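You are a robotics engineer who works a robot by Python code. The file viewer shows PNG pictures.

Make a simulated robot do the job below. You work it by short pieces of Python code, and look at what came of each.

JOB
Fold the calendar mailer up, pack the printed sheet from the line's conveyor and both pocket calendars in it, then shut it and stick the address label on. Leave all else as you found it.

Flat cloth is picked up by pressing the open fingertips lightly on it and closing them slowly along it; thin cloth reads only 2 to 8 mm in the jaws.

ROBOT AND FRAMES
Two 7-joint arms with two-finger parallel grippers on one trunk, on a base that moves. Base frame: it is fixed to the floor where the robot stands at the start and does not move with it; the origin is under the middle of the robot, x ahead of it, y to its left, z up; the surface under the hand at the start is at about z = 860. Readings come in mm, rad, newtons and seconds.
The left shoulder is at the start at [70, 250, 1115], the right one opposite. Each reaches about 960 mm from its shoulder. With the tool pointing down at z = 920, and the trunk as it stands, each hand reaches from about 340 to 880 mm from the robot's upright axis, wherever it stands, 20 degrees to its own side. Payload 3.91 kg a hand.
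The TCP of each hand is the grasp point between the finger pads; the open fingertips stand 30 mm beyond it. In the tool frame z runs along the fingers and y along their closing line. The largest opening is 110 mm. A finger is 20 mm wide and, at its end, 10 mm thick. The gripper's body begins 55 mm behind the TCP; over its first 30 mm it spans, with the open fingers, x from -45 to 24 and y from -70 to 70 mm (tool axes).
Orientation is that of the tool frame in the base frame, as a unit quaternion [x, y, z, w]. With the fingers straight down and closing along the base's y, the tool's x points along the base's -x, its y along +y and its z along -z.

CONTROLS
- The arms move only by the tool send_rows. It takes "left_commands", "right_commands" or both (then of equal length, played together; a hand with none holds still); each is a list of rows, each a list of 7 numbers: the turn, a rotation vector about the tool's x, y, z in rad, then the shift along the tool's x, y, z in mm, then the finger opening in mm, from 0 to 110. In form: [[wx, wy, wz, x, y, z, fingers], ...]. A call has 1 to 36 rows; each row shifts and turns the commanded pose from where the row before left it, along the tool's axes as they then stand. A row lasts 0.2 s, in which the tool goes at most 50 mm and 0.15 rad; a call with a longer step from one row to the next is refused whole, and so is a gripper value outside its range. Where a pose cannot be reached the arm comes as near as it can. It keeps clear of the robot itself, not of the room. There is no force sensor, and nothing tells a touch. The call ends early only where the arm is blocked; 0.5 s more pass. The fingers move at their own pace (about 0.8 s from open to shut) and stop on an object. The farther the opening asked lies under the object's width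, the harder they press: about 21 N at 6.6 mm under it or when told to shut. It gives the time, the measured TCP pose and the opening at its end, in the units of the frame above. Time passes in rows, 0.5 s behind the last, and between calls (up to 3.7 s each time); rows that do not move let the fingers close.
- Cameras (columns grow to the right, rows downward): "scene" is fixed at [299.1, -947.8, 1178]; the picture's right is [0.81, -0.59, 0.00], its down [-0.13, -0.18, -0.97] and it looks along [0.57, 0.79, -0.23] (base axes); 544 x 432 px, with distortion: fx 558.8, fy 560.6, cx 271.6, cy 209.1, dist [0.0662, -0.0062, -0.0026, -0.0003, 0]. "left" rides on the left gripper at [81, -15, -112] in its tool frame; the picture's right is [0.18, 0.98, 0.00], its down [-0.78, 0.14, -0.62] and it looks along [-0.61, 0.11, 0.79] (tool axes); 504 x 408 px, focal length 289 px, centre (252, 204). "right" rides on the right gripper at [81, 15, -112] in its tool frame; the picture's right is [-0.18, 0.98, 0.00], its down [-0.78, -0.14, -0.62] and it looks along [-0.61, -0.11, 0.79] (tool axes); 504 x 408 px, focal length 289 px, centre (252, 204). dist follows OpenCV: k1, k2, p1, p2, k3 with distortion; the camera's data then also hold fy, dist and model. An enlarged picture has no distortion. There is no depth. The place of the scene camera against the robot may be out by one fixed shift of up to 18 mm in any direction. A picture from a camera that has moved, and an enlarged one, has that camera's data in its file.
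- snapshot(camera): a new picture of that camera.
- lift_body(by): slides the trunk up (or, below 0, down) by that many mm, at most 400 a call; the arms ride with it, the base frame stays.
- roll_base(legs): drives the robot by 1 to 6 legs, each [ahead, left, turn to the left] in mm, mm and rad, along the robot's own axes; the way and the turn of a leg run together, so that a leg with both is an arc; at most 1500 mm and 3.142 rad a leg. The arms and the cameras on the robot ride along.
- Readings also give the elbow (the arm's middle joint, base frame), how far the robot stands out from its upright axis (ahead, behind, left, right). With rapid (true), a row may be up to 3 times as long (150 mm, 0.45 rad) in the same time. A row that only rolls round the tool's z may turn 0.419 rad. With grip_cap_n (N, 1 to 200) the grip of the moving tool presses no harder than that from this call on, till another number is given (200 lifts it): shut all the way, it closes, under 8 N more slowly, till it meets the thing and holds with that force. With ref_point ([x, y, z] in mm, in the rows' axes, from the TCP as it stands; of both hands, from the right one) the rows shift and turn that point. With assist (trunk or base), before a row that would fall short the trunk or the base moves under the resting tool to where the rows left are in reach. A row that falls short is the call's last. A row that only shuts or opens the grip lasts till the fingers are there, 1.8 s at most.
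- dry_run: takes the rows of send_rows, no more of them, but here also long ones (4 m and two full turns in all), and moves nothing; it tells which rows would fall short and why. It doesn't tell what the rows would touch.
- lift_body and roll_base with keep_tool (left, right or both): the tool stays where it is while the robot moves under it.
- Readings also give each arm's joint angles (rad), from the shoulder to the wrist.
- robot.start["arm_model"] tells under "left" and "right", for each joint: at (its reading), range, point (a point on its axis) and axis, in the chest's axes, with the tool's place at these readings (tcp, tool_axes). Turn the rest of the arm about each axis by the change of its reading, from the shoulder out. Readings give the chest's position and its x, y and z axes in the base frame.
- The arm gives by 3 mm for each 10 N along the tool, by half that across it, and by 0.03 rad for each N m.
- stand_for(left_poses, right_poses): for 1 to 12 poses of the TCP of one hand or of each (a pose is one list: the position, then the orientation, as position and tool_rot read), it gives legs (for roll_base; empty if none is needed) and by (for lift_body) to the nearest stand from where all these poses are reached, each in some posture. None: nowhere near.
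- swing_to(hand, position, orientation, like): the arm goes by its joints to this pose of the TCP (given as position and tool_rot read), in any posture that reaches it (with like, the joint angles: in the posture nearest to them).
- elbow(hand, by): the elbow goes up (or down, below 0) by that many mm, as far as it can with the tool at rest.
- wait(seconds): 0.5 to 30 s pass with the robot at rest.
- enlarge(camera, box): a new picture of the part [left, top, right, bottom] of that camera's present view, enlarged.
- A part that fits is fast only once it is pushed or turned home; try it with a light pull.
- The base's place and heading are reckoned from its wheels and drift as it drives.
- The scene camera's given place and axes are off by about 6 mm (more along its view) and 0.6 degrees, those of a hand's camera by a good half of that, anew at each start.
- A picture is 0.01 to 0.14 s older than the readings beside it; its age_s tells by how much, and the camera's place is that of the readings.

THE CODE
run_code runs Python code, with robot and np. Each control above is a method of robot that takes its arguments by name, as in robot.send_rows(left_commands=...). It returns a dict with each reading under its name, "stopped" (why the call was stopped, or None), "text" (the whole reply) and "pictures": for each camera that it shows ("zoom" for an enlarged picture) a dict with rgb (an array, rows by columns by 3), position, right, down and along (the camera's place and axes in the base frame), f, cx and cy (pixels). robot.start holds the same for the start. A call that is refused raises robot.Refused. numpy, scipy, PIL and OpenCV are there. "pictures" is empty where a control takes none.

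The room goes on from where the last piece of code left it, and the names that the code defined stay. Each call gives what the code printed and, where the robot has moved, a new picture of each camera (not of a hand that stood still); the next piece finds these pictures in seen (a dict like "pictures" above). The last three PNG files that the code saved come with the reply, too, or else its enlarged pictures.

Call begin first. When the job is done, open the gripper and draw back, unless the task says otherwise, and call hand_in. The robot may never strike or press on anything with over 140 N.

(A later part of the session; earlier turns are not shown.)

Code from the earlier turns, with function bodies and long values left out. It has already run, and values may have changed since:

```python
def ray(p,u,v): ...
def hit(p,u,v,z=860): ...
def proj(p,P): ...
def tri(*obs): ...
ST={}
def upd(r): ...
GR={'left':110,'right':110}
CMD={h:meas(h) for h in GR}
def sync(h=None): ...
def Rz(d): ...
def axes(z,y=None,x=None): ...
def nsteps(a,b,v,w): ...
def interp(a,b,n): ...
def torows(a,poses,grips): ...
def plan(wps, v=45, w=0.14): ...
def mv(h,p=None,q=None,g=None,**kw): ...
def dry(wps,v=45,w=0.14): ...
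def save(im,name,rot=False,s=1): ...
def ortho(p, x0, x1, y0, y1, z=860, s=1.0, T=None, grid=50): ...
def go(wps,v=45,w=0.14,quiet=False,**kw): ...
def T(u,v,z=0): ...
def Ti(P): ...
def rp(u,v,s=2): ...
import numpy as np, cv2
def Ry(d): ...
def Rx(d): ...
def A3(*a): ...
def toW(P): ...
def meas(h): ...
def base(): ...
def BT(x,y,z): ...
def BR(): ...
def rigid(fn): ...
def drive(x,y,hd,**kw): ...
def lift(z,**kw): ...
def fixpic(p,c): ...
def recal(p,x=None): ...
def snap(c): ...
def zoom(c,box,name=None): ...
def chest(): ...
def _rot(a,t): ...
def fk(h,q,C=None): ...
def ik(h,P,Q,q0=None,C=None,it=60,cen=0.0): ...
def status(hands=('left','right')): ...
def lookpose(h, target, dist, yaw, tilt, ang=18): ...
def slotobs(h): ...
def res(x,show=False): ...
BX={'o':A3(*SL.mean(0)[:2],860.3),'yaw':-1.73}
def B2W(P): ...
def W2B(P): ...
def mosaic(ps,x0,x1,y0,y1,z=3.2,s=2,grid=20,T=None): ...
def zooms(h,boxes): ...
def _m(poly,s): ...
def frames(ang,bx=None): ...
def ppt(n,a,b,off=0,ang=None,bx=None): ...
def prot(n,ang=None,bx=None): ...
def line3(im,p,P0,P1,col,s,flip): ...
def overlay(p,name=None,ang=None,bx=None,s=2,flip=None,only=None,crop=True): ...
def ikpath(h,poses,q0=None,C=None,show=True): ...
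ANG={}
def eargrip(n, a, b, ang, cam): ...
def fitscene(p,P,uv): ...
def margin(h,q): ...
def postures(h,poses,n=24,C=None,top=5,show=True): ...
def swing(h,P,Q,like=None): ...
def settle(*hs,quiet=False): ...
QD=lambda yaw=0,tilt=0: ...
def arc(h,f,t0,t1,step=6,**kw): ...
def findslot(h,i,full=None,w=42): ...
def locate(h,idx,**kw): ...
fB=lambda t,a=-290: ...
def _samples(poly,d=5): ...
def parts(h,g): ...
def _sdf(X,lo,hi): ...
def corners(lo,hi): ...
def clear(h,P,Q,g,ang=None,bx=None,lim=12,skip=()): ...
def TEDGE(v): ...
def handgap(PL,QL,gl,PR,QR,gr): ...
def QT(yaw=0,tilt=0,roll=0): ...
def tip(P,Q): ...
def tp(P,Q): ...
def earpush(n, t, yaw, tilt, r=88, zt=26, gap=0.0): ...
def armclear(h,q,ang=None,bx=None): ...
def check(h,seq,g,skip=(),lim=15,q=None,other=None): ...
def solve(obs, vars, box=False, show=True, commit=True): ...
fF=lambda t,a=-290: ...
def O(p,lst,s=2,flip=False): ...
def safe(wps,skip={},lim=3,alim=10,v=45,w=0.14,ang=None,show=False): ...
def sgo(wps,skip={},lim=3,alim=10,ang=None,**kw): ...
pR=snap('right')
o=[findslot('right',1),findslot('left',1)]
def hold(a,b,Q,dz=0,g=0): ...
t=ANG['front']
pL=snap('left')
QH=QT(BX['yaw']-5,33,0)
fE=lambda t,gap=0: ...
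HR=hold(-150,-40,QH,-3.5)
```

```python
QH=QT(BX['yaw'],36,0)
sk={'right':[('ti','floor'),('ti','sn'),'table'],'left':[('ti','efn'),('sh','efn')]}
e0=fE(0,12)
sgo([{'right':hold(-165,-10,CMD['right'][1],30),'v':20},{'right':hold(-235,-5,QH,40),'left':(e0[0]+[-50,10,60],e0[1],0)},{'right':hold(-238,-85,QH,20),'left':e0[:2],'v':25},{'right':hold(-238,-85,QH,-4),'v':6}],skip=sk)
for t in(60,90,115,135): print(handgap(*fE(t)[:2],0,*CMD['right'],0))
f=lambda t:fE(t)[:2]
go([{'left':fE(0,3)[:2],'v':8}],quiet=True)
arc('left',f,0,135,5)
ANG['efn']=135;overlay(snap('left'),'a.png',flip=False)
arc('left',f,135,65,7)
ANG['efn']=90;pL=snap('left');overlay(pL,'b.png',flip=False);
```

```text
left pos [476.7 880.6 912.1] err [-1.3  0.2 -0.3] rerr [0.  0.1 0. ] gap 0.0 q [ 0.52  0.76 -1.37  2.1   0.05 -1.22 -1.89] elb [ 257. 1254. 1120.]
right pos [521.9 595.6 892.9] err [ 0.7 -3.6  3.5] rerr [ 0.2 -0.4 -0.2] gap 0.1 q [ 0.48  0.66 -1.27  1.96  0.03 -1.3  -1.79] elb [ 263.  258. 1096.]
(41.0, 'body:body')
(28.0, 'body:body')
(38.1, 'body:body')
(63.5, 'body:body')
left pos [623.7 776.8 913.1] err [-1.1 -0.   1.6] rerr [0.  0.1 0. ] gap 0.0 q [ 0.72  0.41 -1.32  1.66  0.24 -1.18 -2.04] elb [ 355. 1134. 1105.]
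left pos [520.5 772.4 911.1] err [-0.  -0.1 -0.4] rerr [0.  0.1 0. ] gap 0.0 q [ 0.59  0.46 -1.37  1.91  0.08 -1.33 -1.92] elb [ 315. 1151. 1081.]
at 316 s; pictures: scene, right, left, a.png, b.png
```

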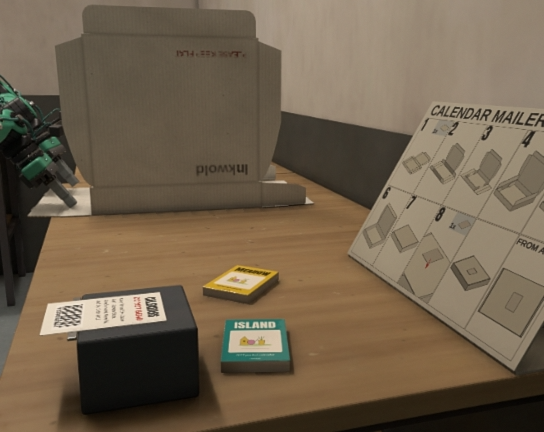

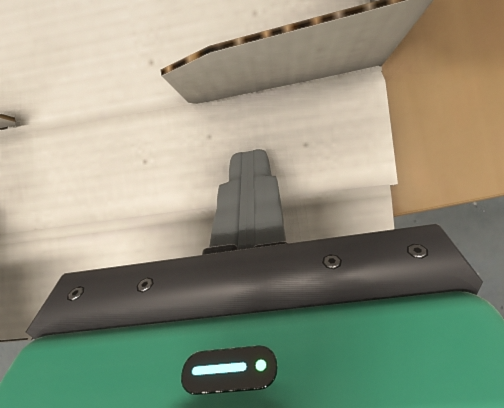

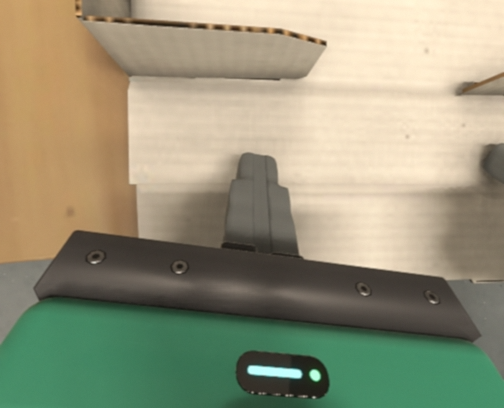

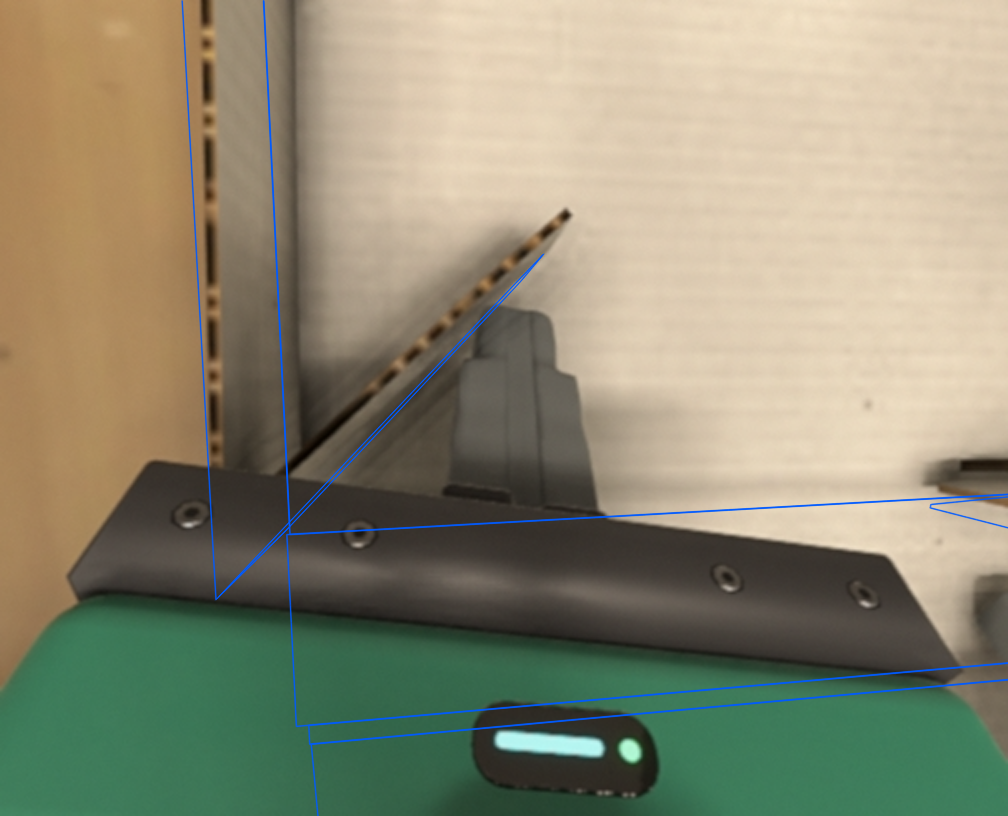

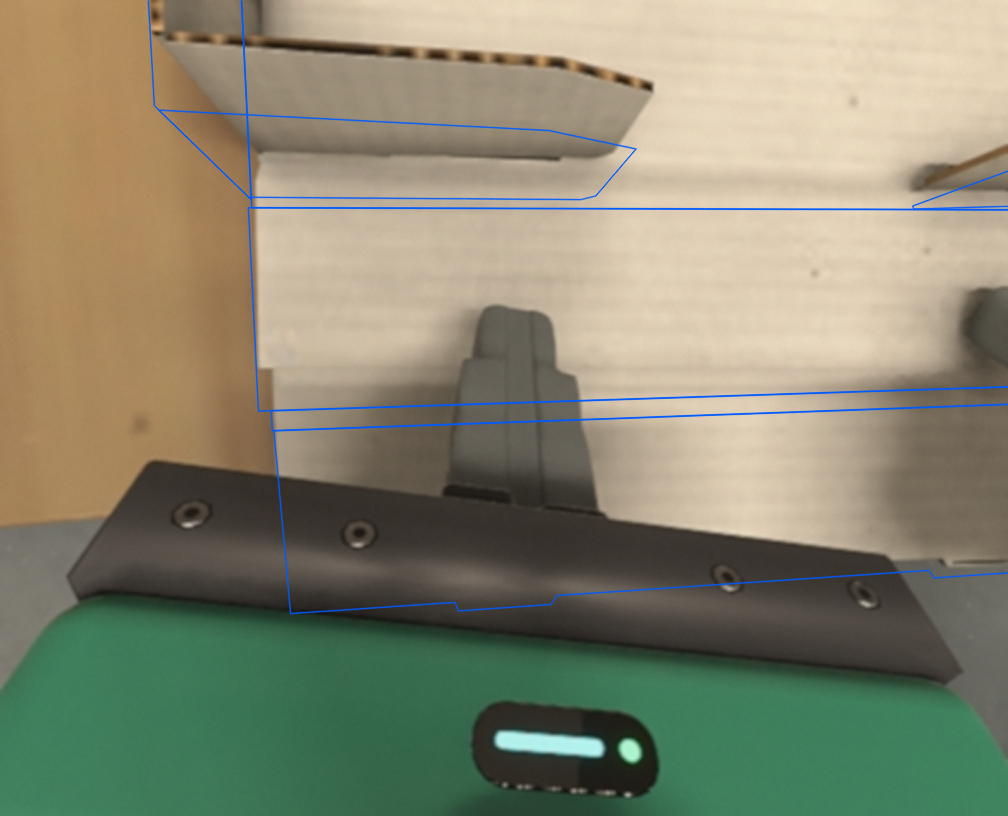

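```python
pR=snap('right')
o=O(pL,[('sn',-263,166,259,369,1.6),('efn',-306,210,653,87),('efn',-196,226,163,36),('ebn',-306,-210,925,184)])+O(pR,[('sn',-263,-166,398,184,1.6),('ebn',-306,-210,161,72),('ebn',-281,-220,207,49)],s=1)
solve(o,['efn','ebn'],box=True)
go([{'right':hold(-238,-85,QH,40),'v':20,'left':(CMD['left'][0]+[-10,0,40],None)}],quiet=True)
sgo([{'right':tp(B2W([-330,-40,130]),QT(BX['yaw'],50))+(90,),'left':tp(B2W([-250,150,150]),QT(BX['yaw']-25,35))+(100,)}])
pR=snap('right');pL=snap('left');overlay(pR,'a.png',flip=False);overlay(pL,'b.png',flip=False);
```

```text
{'efn': 92.7, 'ebn': 86.7} [786.8 670.4 860.3] -3.16 res [ 1.8  3.1  1.5 24.1  5.4  4.5  3.6]
left pos [ 530.6  841.8 1034.4] err [ 0.3 -0.2 -0.5] rerr [ 0.2  0.1 -0. ] gap 100.4 q [ 0.79  0.74 -1.3   2.19  0.49 -1.26 -2.25] elb [ 328. 1248. 1172.]
right pos [ 432.5  646.1 1009.8] err [ 0.3 -3.8  0.2] rerr [0.1 0.  0. ] gap 90.1 q [ 0.44  0.58 -1.4   2.32 -0.35 -1.72 -1.72] elb [ 260.  288. 1072.]
at 319 s; pictures: scene, right, left, a.png, b.png
```

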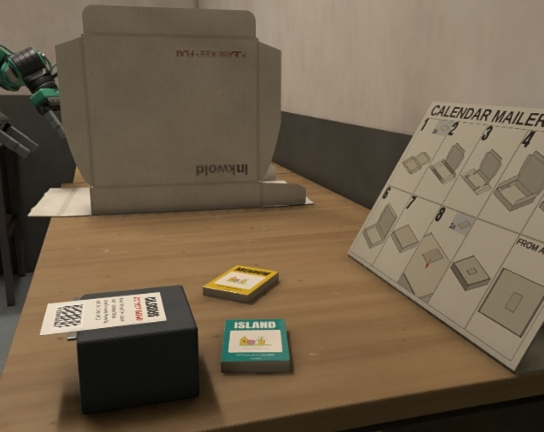

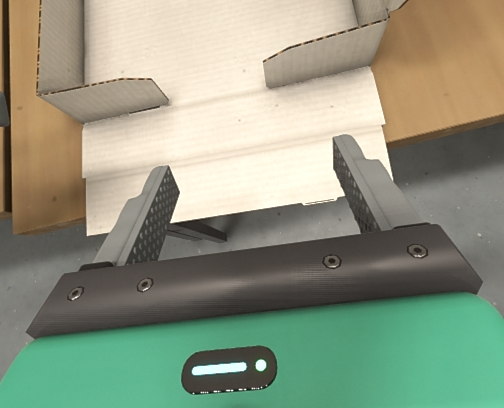

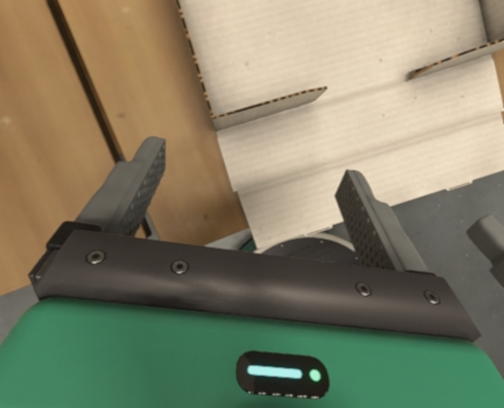

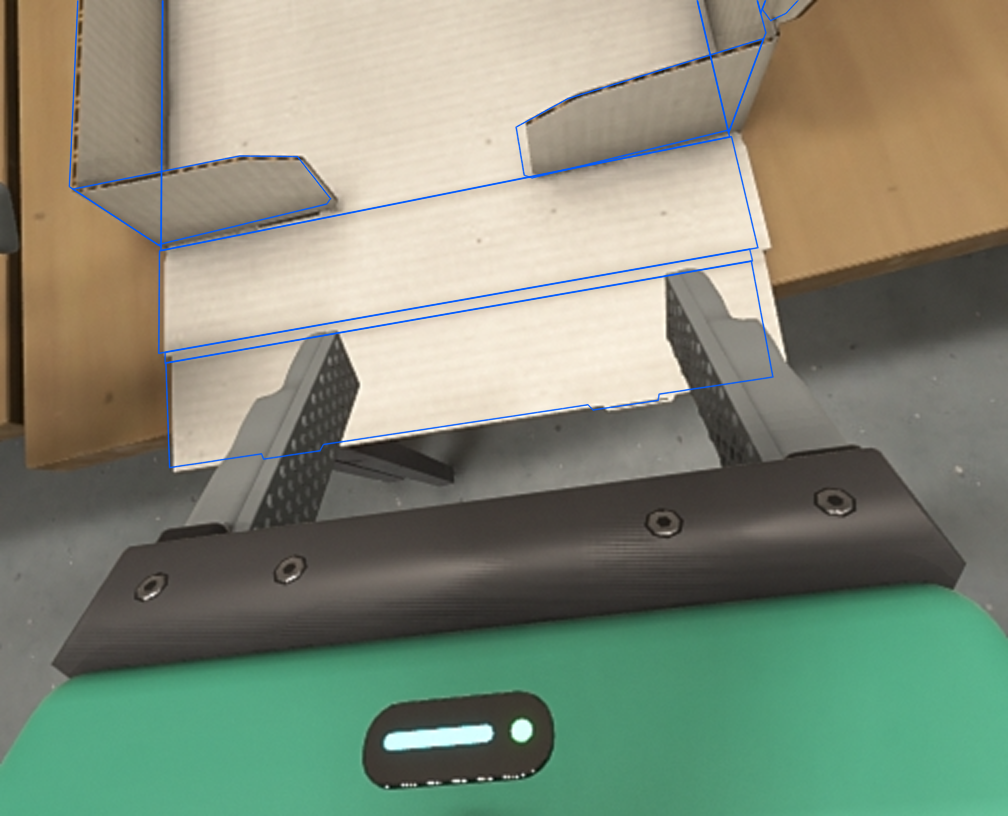

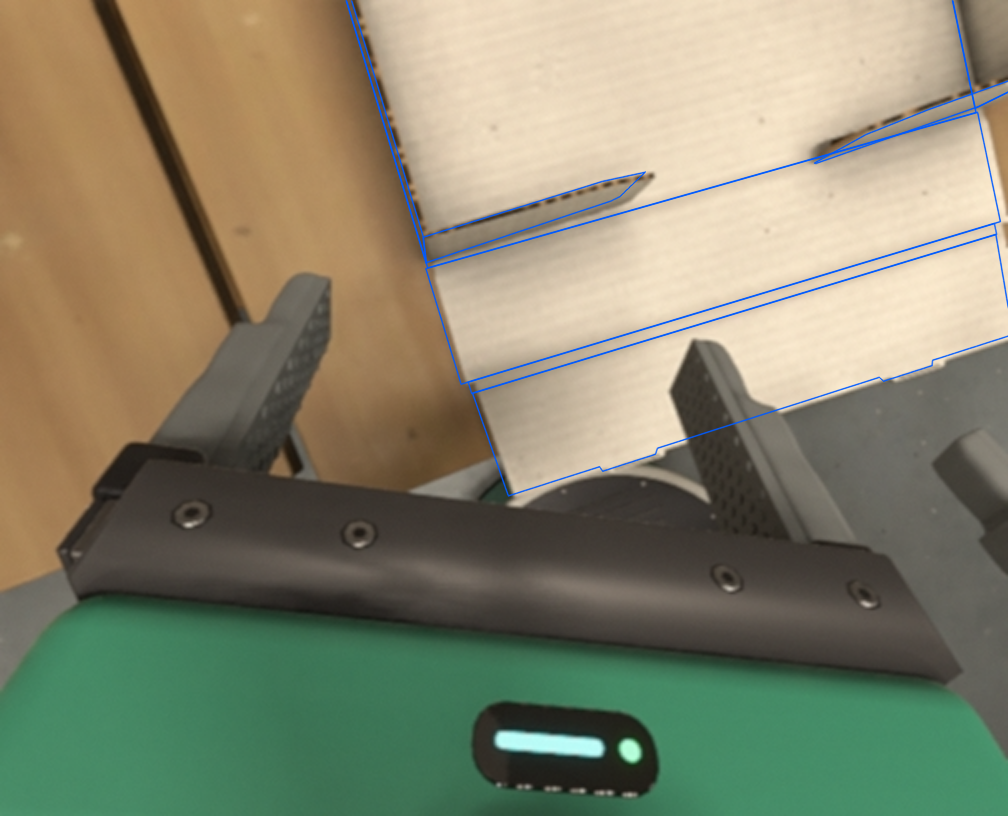

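```python
def rebase(h,e): CMD[h]=(CMD[h][0]+np.array(e,float),CMD[h][1])
rebase('right',[0.3,-3.5,0])
o=O(pR,[('sn',-263,166,164,354,1.6),('in',-330,159,174,472,1.6),('sn',-263,-166,771,248,1.6),('in',-333,-88,638,404,1.6),('efn',-306,210,305,159),('efn',-196,226,80,190),('ebn',-306,-210,527,124),('ebn',-281,-220,578,97),('ebn',-196,-226,772,38)])
o+=O(pL,[('sn',-263,166,464,384,1.6),('in',-330,159,511,496,1.6),('in',-333,-88,912,375,1.6),('efn',-306,210,652,176),('efn',-196,226,430,235)])
solve(o,['efn','ebn','front','back'],box=True)
def sidepose(n,L,tau,g,b,cam):
    # L=(x,z): pad-side tip corner of the outer/lower finger, x inward from the side crease; tau: tilt from vertical
    s=1 if n=='n' else -1;t=np.radians(tau)
    zz=A3(s*np.sin(t),0,-np.cos(t));up=A3(s*np.cos(t),0,np.sin(t))
    P=A3(-s*198.5+s*L[0],b,L[1])+up*g/2-zz*30
    return B2W(P),Rz(BX['yaw'])*axes(zz,x=[0,cam,0]),g
def raisepose(n,sang,b,cam,g=48,r=116):
    t=np.radians(sang);C=np.array([-r*np.cos(t)-1.6*np.sin(t),1.6+r*np.sin(t)-1.6*np.cos(t)])
    return sidepose(n,(C[0],C[1]-g-10),90,g,b,cam)
def sideang(n,s,phi):
    an=dict(ANG);an['s'+n]=s;an['t'+n]=phi/2;an['i'+n]=phi/2;return an
bW=-15
QH=QT(BX['yaw']-8,12,0);HL=hold(-45,62,QH,-4.5,100)
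check('left',[HL[:2]],100,skip=[('ti','floor')])
seq=[raisepose('n',s,bW,-1)[:2]+(sideang('n',s,0),) for s in(0,20,40,60,80,90)]
seq+=[sidepose('n',(-1.6,z),tau,48,bW,-1)[:2]+(sideang('n',90,ph),) for z,tau,ph in[(54,60,36),(48,35,83),(36,20,117),(28,0,135)]]
check('right',seq,48,other=HL,lim=8);
```

```text
{'efn': 92.1, 'ebn': 86.8, 'front': 90.6, 'back': 88.2} [785.5 666.9 860.3] -3.22 res [1.  2.1 2.2 2.8 0.3 0.4 1.1 0.2 1.3 2.  2.1 1.8 0.6 1.1]
[-45.  62.   1.] {'tip+:table': -1.5, 'tip-:table': -1.5} arm (128, 'front') [ 0.98  0.05 -1.31  0.89  0.84 -1.2  -2.48]  
[-315.  -15.  -34.] {'tip-:in': 0.1, 'sh-:in': 5.0} arm (163, 'in') [ 0.04  0.34 -1.26  1.44 -1.54 -1.3   0.45]  (219.0, 'lump:tip-')
[-308.  -15.    6.] {'tip-:in': 0.9, 'sh-:in': 6.7} arm (165, 'in') [ 0.03  0.37 -1.23  1.58 -1.51 -1.27  0.34]  (202.6, 'lump:tip-')
[-288.  -15.   41.] {'tip-:in': 1.3} arm (169, 'in') [ 0.05  0.39 -1.19  1.68 -1.46 -1.24  0.25]  (176.8, 'lump:tip-')
[-258.  -15.   67.] {'tip-:in': 1.5} arm (174, 'in') [ 0.08  0.39 -1.14  1.73 -1.4  -1.19  0.18]  (142.8, 'lump:tip-')
[-220.  -15.   82.] {'tip-:in': 1.0} arm (179, 'in') [ 0.13  0.38 -1.1   1.72 -1.34 -1.14  0.15]  (105.8, 'lump:tip-')
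[-200.  -15.   84.] {'tip+:sn': 0.1, 'tip+:tn': 5.2, 'tip-:in': 0.1} arm (177, 'in') [ 0.16  0.37 -1.08  1.69 -1.32 -1.12  0.14]  (87.2, 'lump:tip-')
[-188.  -15.   75.] {'tip+:sn': 1.8, 'tip-:in': -2.6} arm (155, 'ln') [ 0.2   0.35 -0.93  1.89 -0.56 -1.2  -0.41]  (63.9, 'lump:tip-')
[-180.  -15.   62.] {'tip+:sn': 1.0, 'tip-:in': 0.7} arm (100, 'ln') [ 0.33  0.29 -0.82  1.85 -0.04 -1.47 -0.66]  (53.1, 'lump:tip-')
[-178.  -15.   44.] {'tip+:sn': 1.0, 'sh+:sn': 7.7, 'tip-:in': 1.4} arm (65, 'ln') [ 0.41  0.24 -0.77  1.72  0.2  -1.61 -0.74]  (34.7, 'wrist:body')
[-176.  -15.   28.] {'tip+:sn': 0.1, 'sh+:sn': 0.1, 'sh+:tn': 0.1, 'tip-:in': -0.3, 'sh+:in': 6.1} arm (24, 'ln') [ 0.53  0.18 -0.72  1.48  0.48 -1.78 -0.81]  (-1.7, 'body:body')
at 319 s; pictures: none, as the robot has not moved
```

```python
r=upd(robot.lift_body(by=-80,keep_tool='both'));print(r['stopped'],ST['chest position']);status();sync()
QH=QT(BX['yaw']-5,6,0);HL=hold(-20,55,QH,-4.5,100)
check('left',[HL[:2]],100,skip=[('ti','floor')])
check('right',seq,48,other=HL,lim=3);
```

```text
None [291.5, 681.4, 1303.4]
left pos [ 530.4  842.1 1034.3] err [ 0.1  0.  -0.6] rerr [0.1 0.1 0. ] gap 100.4 q [ 0.91  0.74 -1.21  2.29  0.65 -1.41 -2.25] elb [ 351. 1245. 1119.]
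right pos [ 431.3  647.1 1008.7] err [-1.2  0.7 -0.9] rerr [0.1 0.  0. ] gap 90.1 q [ 0.51  0.52 -1.31  2.46 -0.25 -1.92 -1.84] elb [289. 314. 997.]
[-20.  55.  -0.] {'tip+:table': -1.5, 'tip-:table': -1.5} arm (125, 'front') [ 1.11 -0.03 -1.25  0.77  0.96 -1.37 -2.53]  
[-315.  -15.  -34.] {'tip-:in': 0.1} arm (163, 'in') [ 0.01  0.4  -1.21  1.72 -1.49 -1.27  0.24]  (251.7, 'lump:tip-')
[-308.  -15.    6.] {'tip-:in': 0.9} arm (165, 'in') [ 0.01  0.42 -1.18  1.83 -1.45 -1.25  0.13]  (235.8, 'lump:tip-')
[-288.  -15.   41.] {'tip-:in': 1.3} arm (169, 'in') [ 0.03  0.42 -1.13  1.92 -1.38 -1.22  0.03]  (212.3, 'lump:tip-')
[-258.  -15.   67.] {'tip-:in': 1.5} arm (174, 'in') [ 0.07  0.41 -1.08  1.95 -1.3  -1.18 -0.04]  (179.5, 'lump:tip-')
[-220.  -15.   82.] {'tip-:in': 1.0} arm (179, 'in') [ 0.13  0.4  -1.03  1.93 -1.22 -1.14 -0.08]  (141.1, 'lump:tip-')
[-200.  -15.   84.] {'tip+:sn': 0.1, 'tip-:in': 0.1} arm (177, 'in') [ 0.15  0.39 -1.01  1.91 -1.2  -1.12 -0.09]  (121.3, 'lump:tip-')
[-188.  -15.   75.] {'tip+:sn': 1.8, 'tip-:in': -2.6} arm (157, 'ln') [ 0.23  0.32 -0.86  2.05 -0.48 -1.34 -0.58]  (94.5, 'lump:tip-')
[-180.  -15.   62.] {'tip+:sn': 1.0, 'tip-:in': 0.7} arm (101, 'ln') [ 0.36  0.22 -0.72  1.98 -0.03 -1.67 -0.77]  (79.1, 'lump:tip-')
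[-178.  -15.   44.] {'tip+:sn': 1.0, 'tip-:in': 1.4} arm (67, 'ln') [ 0.44  0.18 -0.66  1.84  0.19 -1.82 -0.82]  (63.8, 'lump:body')
[-176.  -15.   28.] {'tip+:sn': 0.1, 'sh+:sn': 0.1, 'sh+:tn': 0.1, 'tip-:in': -0.3} arm (24, 'ln') [ 0.58  0.15 -0.64  1.6   0.49 -1.97 -0.81]  (26.4, 'lump:body')
at 321 s; pictures: scene
```

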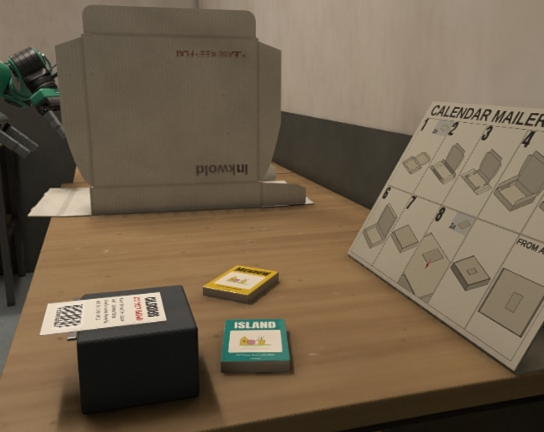

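```python
def elbow(h,by):
    r=upd(robot.elbow(hand=h,by=by));print(r['stopped']);status([h])
elbow('left',120);elbow('right',110)
st=raisepose('n',0,bW,-1)
pre=(st[0]+Rz(BX['yaw']).apply([-50,0,-10]),st[1],48)
sgo([{'left':hold(-60,60,QH,130,100),'right':(pre[0]+[0,0,150],pre[1],48)},{'left':hold(-20,55,QH,25,100),'right':pre,'v':30},{'left':hold(-20,55,QH,-4.5,100),'right':(st[0]+[0,0,-8],st[1]),'v':8}],skip={'left':[('ti','floor'),'table']})
print(armclear('left',np.array(ST['left_joint angles']),sideang('n',90,0)))
check('right',seq,48,other=HL,lim=3);
overlay(snap('right'),'a.png',flip=False);
```

```text
None
left pos [ 529.5  841.5 1034. ] err [-0.8 -0.6 -0.3] rerr [0. 0. 0.] gap 100.4 q [ 1.32  0.78 -1.66  2.28  0.7  -1.2  -1.98] elb [ 393. 1261. 1229.]
None
right pos [ 430.9  647.4 1009.2] err [-0.4  0.3  0.5] rerr [-0.2 -0.  -0.1] gap 90.1 q [ 0.96  0.54 -1.72  2.47  0.01 -1.97 -1.4 ] elb [ 397.  304. 1098.]
left pos [766.3 722.5 893.9] err [ 0.8 -0.9  4.2] rerr [-0.1 -0.2 -0.1] gap 99.8 q [ 1.25  0.01 -1.59  0.81  1.28 -1.25 -2.44] elb [ 487.  976. 1175.]
right pos [441.6 671.  819.2] err [ 0.9 -0.2  0.9] rerr [ 0.2 -0.  -0. ] gap 47.9 q [ 0.31  0.45 -1.61  1.7  -1.26 -1.57  0.31] elb [223. 334. 952.]
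(84, 'in')
[-315.  -15.  -34.] {'tip-:in': 0.1} arm (158, 'in') [ 0.28  0.45 -1.56  1.72 -1.28 -1.53  0.28]  (251.7, 'lump:tip-')
[-308.  -15.    6.] {'tip-:in': 0.9} arm (163, 'in') [ 0.27  0.48 -1.49  1.84 -1.27 -1.51  0.18]  (235.8, 'lump:tip-')
[-288.  -15.   41.] {'tip-:in': 1.3} arm (169, 'in') [ 0.27  0.49 -1.42  1.92 -1.24 -1.46  0.09]  (212.3, 'lump:tip-')
[-258.  -15.   67.] {'tip-:in': 1.5} arm (174, 'in') [ 0.3   0.49 -1.35  1.96 -1.18 -1.41  0.03]  (179.5, 'lump:tip-')
[-220.  -15.   82.] {'tip-:in': 1.0} arm (179, 'in') [ 0.34  0.48 -1.29  1.94 -1.11 -1.35  0.  ]  (141.1, 'lump:tip-')
[-200.  -15.   84.] {'tip+:sn': 0.1, 'tip-:in': 0.1} arm (177, 'in') [ 0.35  0.47 -1.25  1.91 -1.09 -1.31 -0.  ]  (121.3, 'lump:tip-')
[-188.  -15.   75.] {'tip+:sn': 1.8, 'tip-:in': -2.6} arm (140, 'ln') [ 0.41  0.43 -1.06  2.05 -0.4  -1.44 -0.39]  (94.5, 'lump:tip-')
[-180.  -15.   62.] {'tip+:sn': 1.0, 'tip-:in': 0.7} arm (80, 'ln') [ 0.51  0.36 -0.91  1.98  0.12 -1.66 -0.56]  (79.1, 'lump:tip-')
[-178.  -15.   44.] {'tip+:sn': 1.0, 'tip-:in': 1.4} arm (44, 'ln') [ 0.58  0.32 -0.85  1.85  0.37 -1.77 -0.61]  (63.8, 'lump:body')
[-176.  -15.   28.] {'tip+:sn': 0.1, 'sh+:sn': 0.1, 'sh+:tn': 0.1, 'tip-:in': -0.3} arm (0, 'ln') [ 0.68  0.27 -0.82  1.61  0.68 -1.89 -0.66]  (26.4, 'lump:body')
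at 329 s; pictures: scene, right, left, a.png
```

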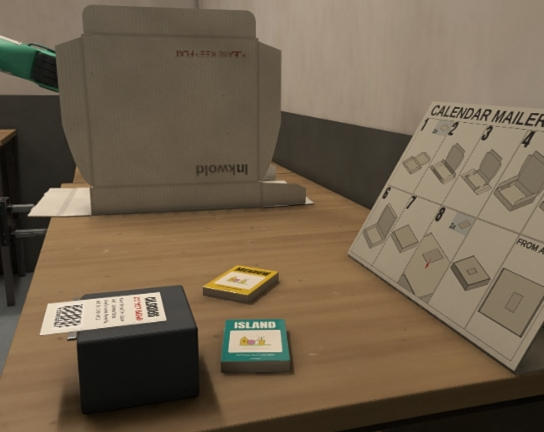

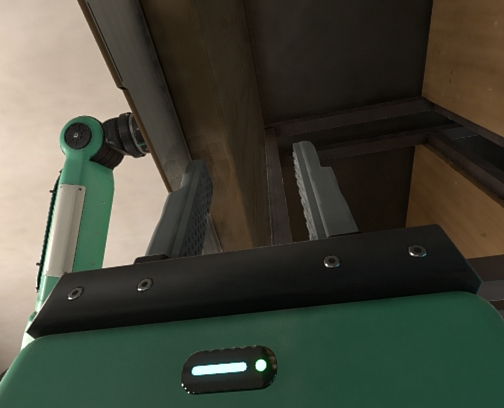

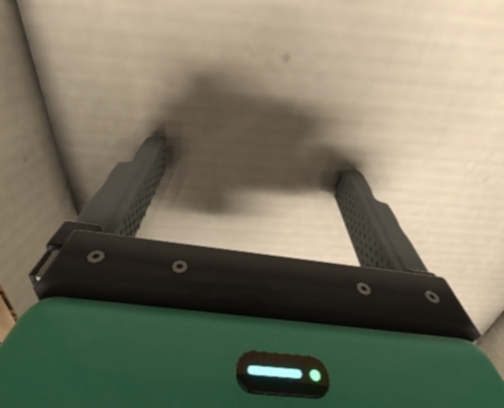

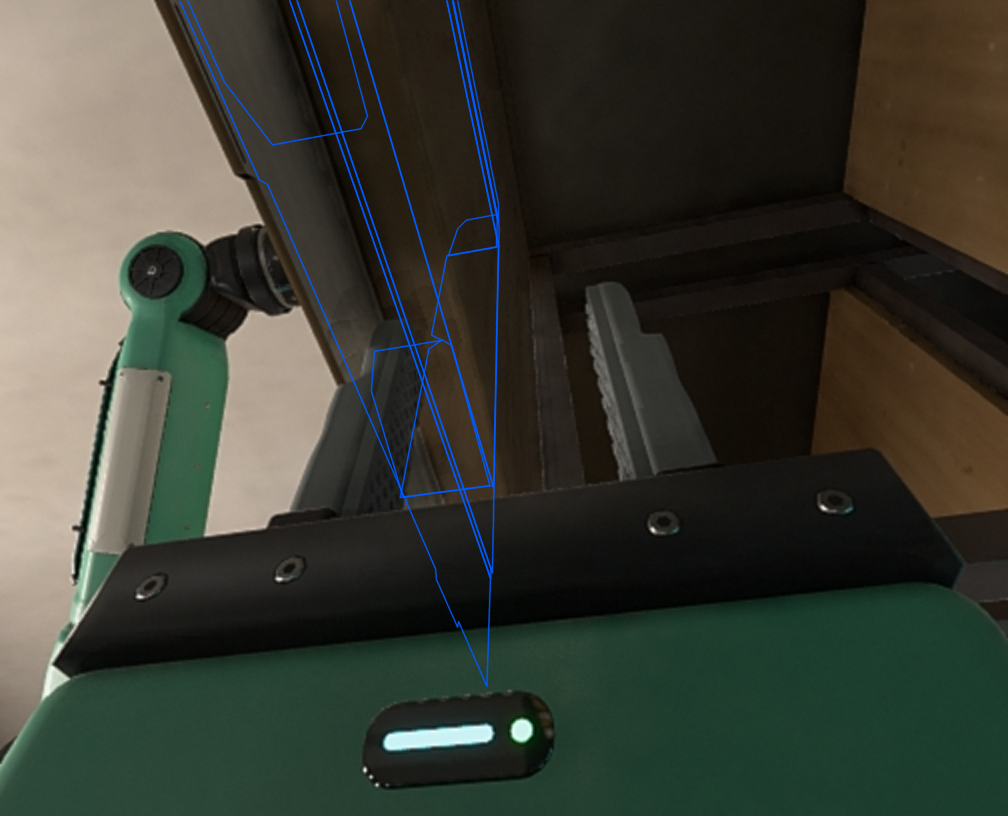

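```python
bW=10
st=raisepose('n',0,bW,-1)
go([{'right':(st[0]+[0,0,-8],st[1]),'v':15},{'right':st,'v':5}],quiet=True)
fA=lambda s:raisepose('n',s,bW,-1)
arc('right',fA,0,50,3)
overlay(snap('right'),'a.png',flip=False,ang=sideang('n',50,0))
arc('right',fA,50,87,3)
ANG.update(sideang('n',87,0))
overlay(snap('right'),'b.png',flip=False);overlay(zoom('scene',[10,110,140,230]),'c.png');
```

```text
right pos [482.  693.8 915.3] err [-0.3 -0.2 -0.4] rerr [-0.  -0.2 -0.1] gap 47.7 q [ 0.41  0.44 -1.53  1.91 -1.15 -1.56  0.08] elb [260. 338. 960.]
right pos [551.1 690.8 945. ] err [0.8 0.7 1.3] rerr [ 0.1 -0.2 -0. ] gap 47.8 q [ 0.51  0.44 -1.46  1.89 -1.02 -1.48  0.05] elb [295. 335. 979.]
at 337 s; pictures: scene, right, a.png, b.png, c.png
```

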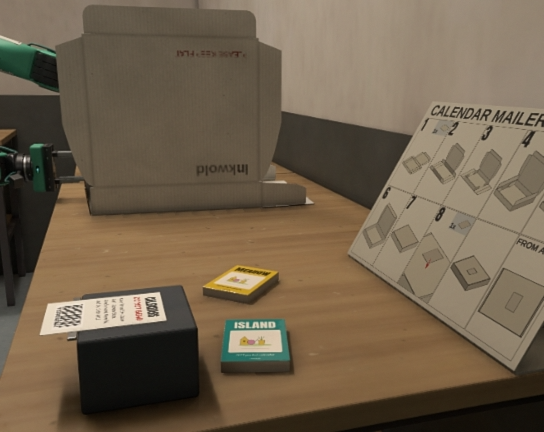

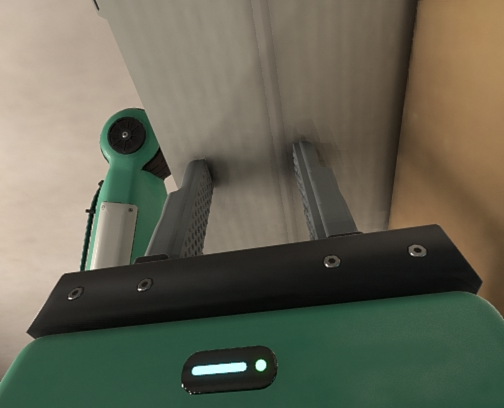

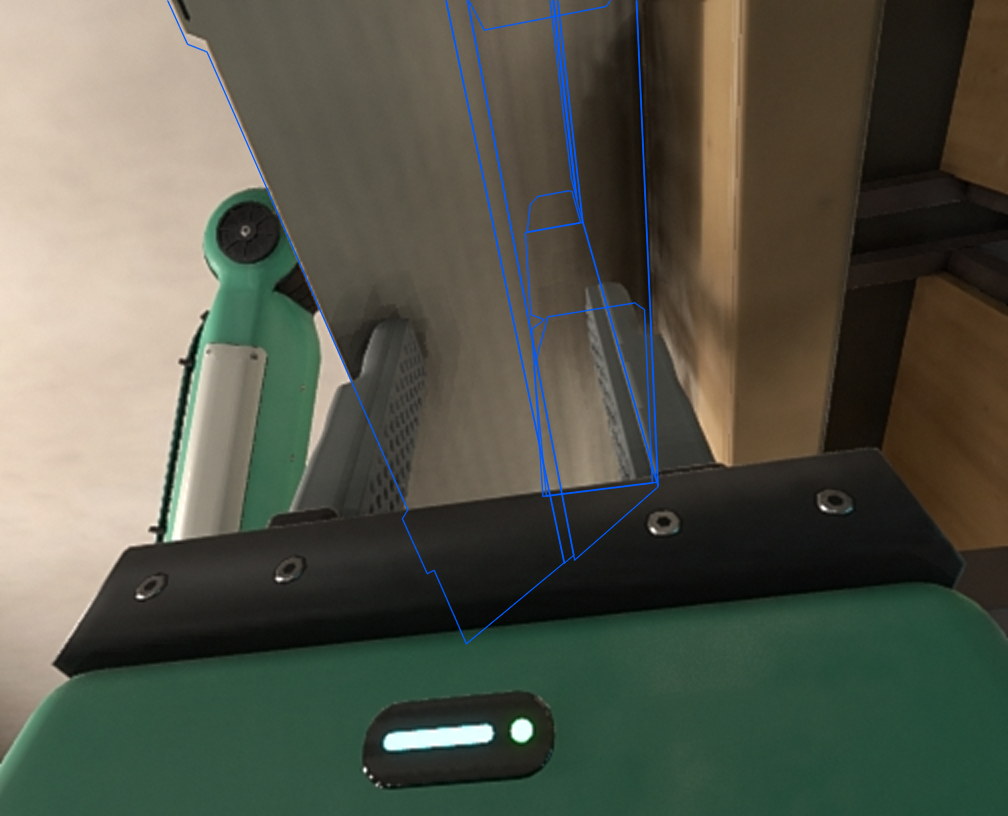

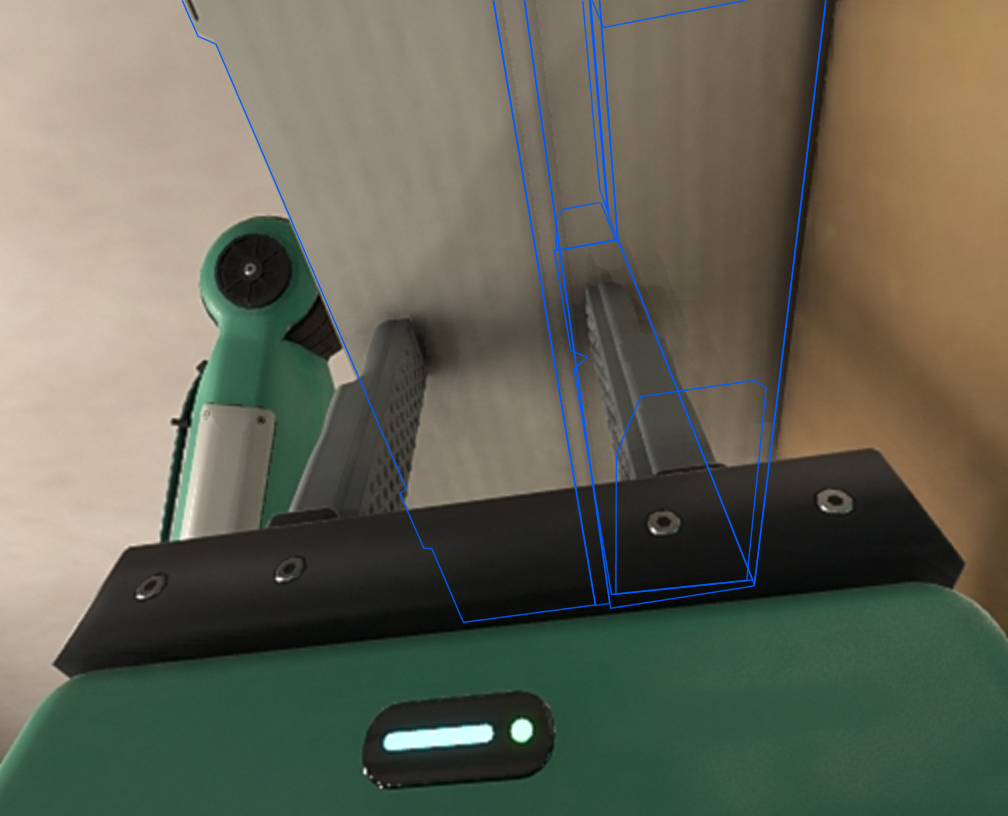

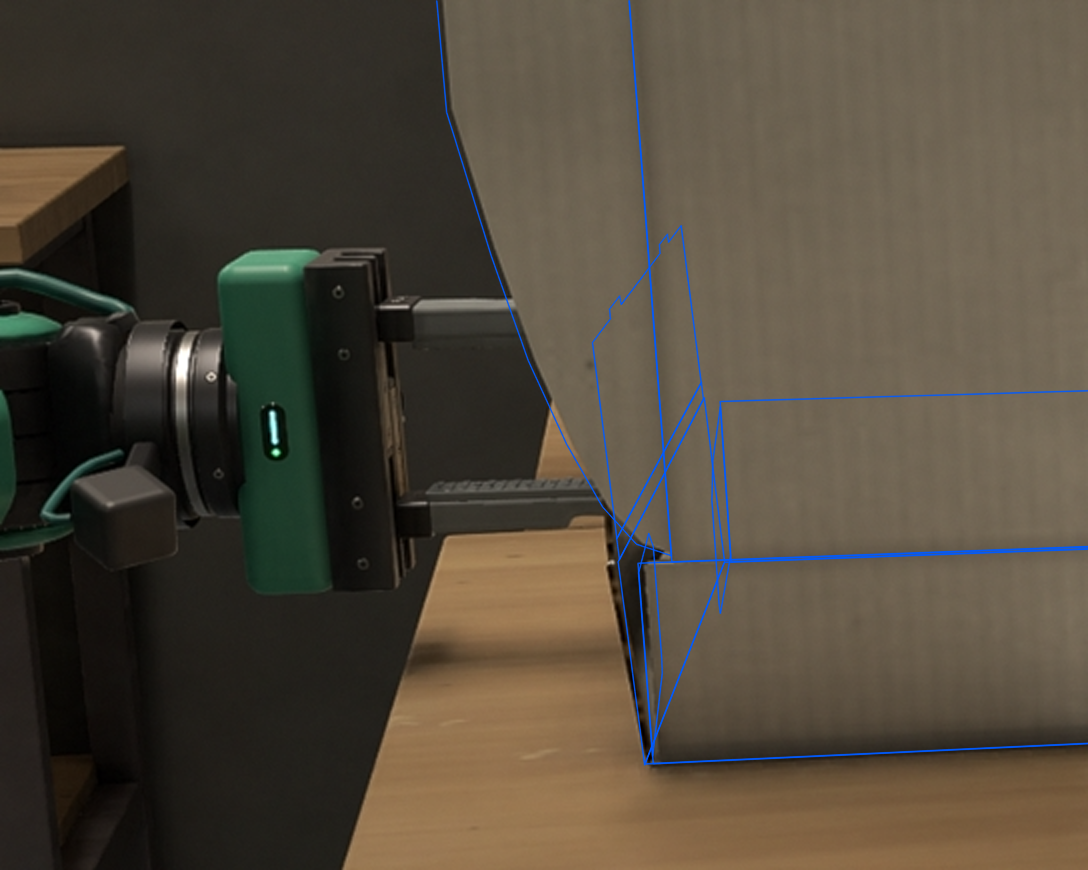

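```python
TAU=[90,60,35,20,8];ZL_=[58,53,47,36,28];GG=[48,48,48,48,42]
def rollpose(n,tau,b,cam,x0=-1.8):
    z=np.interp(-tau,[-t for t in TAU],ZL_);g=48 if tau>=16 else(44.5 if tau>=11 else 41)
    return sidepose(n,(x0,z),tau,g,b,cam)
fR=lambda tau:rollpose('n',tau,bW,-1)
go([{'right':fR(90),'v':3}],quiet=True)
arc('right',fR,90,60,2.5)
overlay(snap('right'),'a.png',flip=False,ang=sideang('n',90,36))
arc('right',fR,60,36,2)
ANG.update(sideang('n',90,82))
overlay(snap('right'),'b.png',flip=False);overlay(zoom('scene',[10,110,140,230]),'c.png');
```

```text
right pos [571.6 687.3 953.3] err [-0.6 -1.5  4.2] rerr [ 0.2 -0.6 -0.1] gap 48.4 q [ 0.57  0.43 -1.26  2.03 -0.36 -1.53 -0.24] elb [319. 341. 994.]
right pos [587.2 687.7 950.7] err [-0.7 -0.3  4.8] rerr [ 0.4 -0.5 -0.1] gap 48.4 q [ 0.63  0.38 -1.07  1.97  0.16 -1.66 -0.4 ] elb [ 340.  363. 1001.]
at 344 s; pictures: scene, right, a.png, b.png, c.png
```

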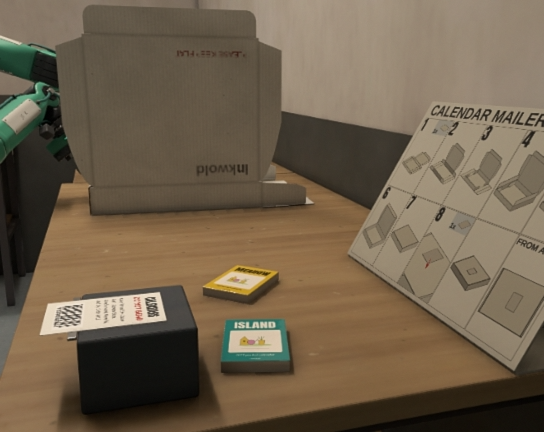

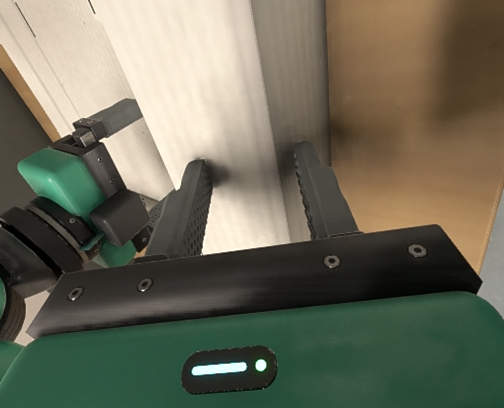

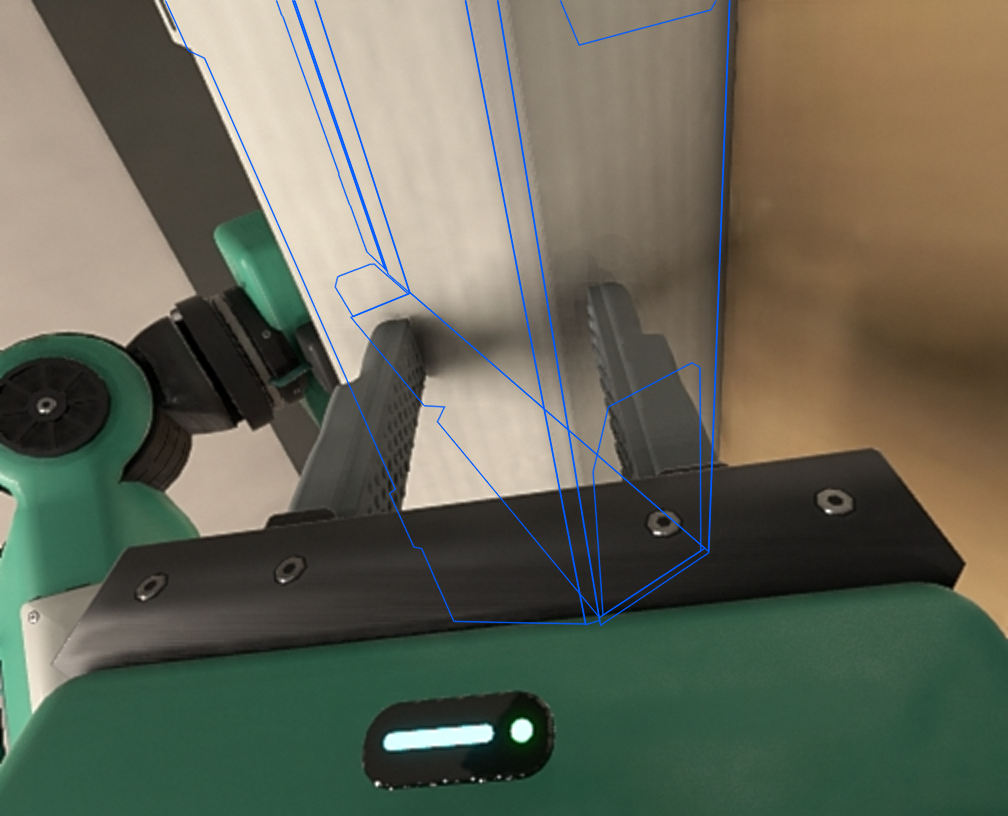

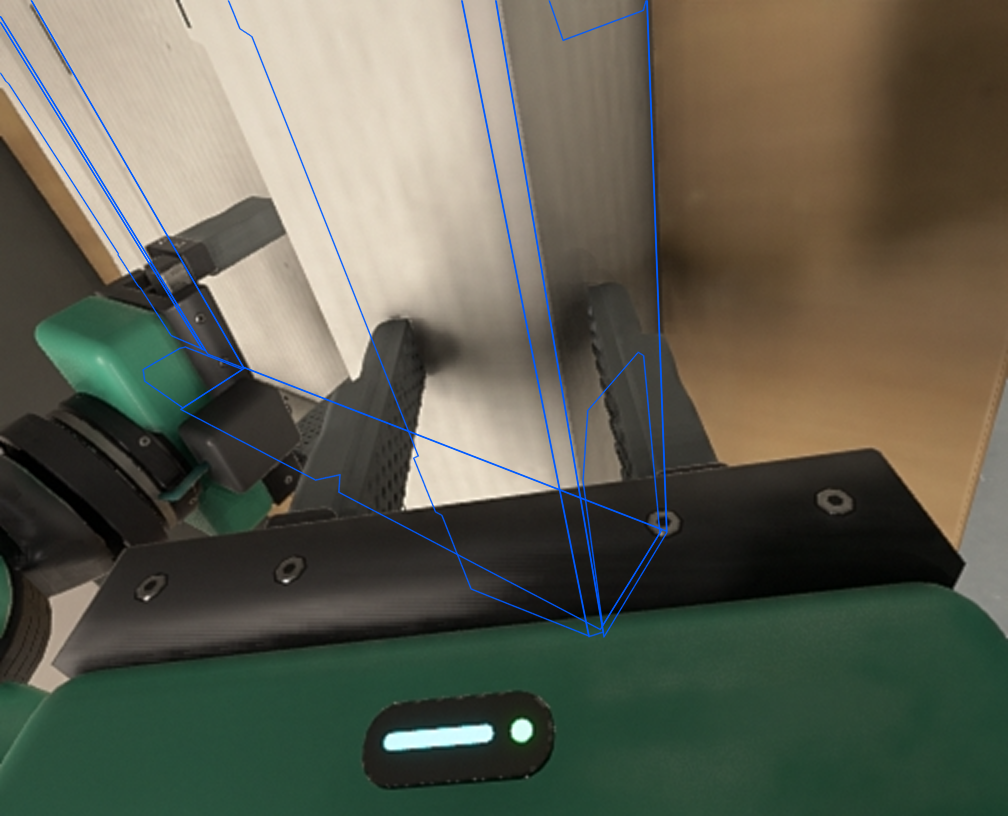

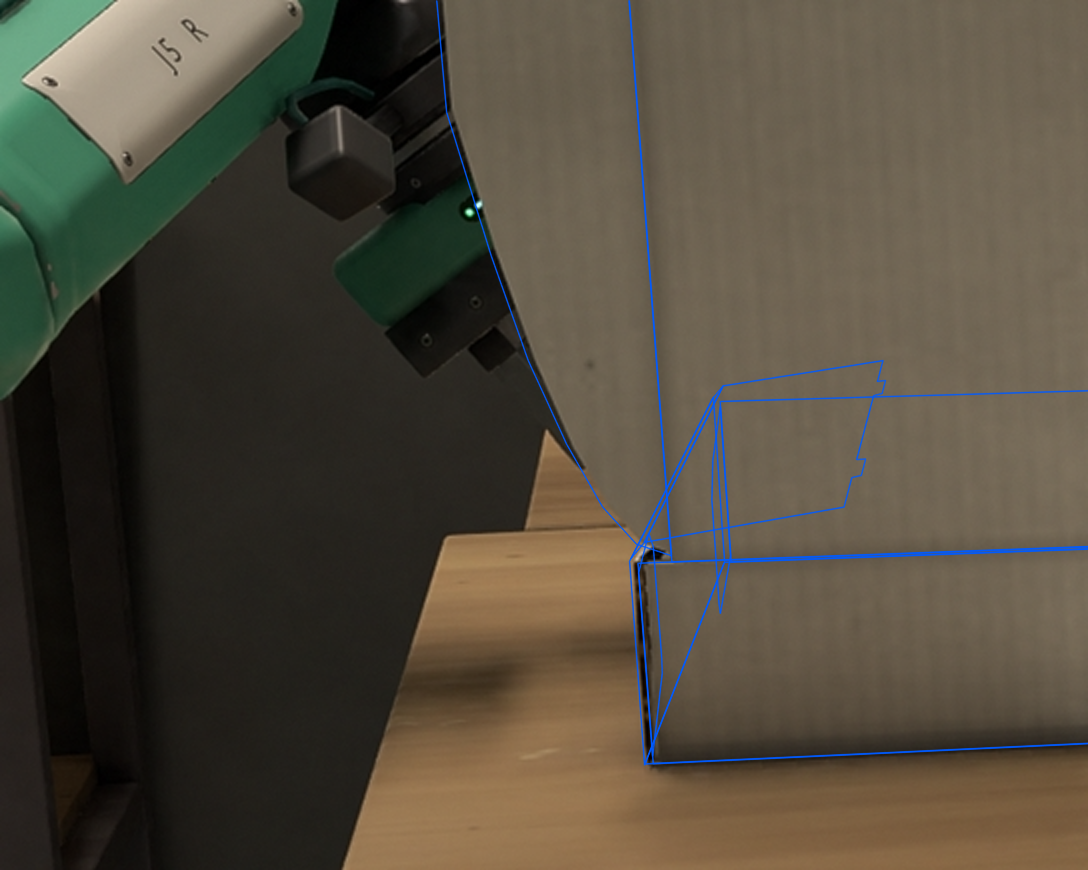

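```python
fR=lambda tau:rollpose('n',tau,bW,-1,-3)
arc('right',fR,36,26,1.5)
save(zoom('scene',[70,165,120,215]),'a.png',s=2)
arc('right',fR,26,18,1.2)
ANG.update(sn=90,tn=90,**{'in':25})
overlay(snap('right'),'b.png',flip=False);save(zoom('scene',[70,165,120,215]),'c.png',s=2)
print(armclear('right',np.array(ST['right_joint angles'])))
```

```text
right pos [593.6 687.2 941.2] err [ 0.3 -0.5  3. ] rerr [ 0.  -0.3 -0.2] gap 48.7 q [ 0.65  0.34 -1.01  1.89  0.33 -1.72 -0.46] elb [ 352.  374. 1004.]
right pos [599.3 686.5 935.6] err [ 0.8 -0.9  4.7] rerr [ 0.1 -0.5 -0.2] gap 48.1 q [ 0.67  0.32 -0.96  1.82  0.46 -1.76 -0.5 ] elb [ 360.  383. 1009.]
(41, 'ln')
at 347 s; pictures: scene, right, a.png, b.png, c.png
```

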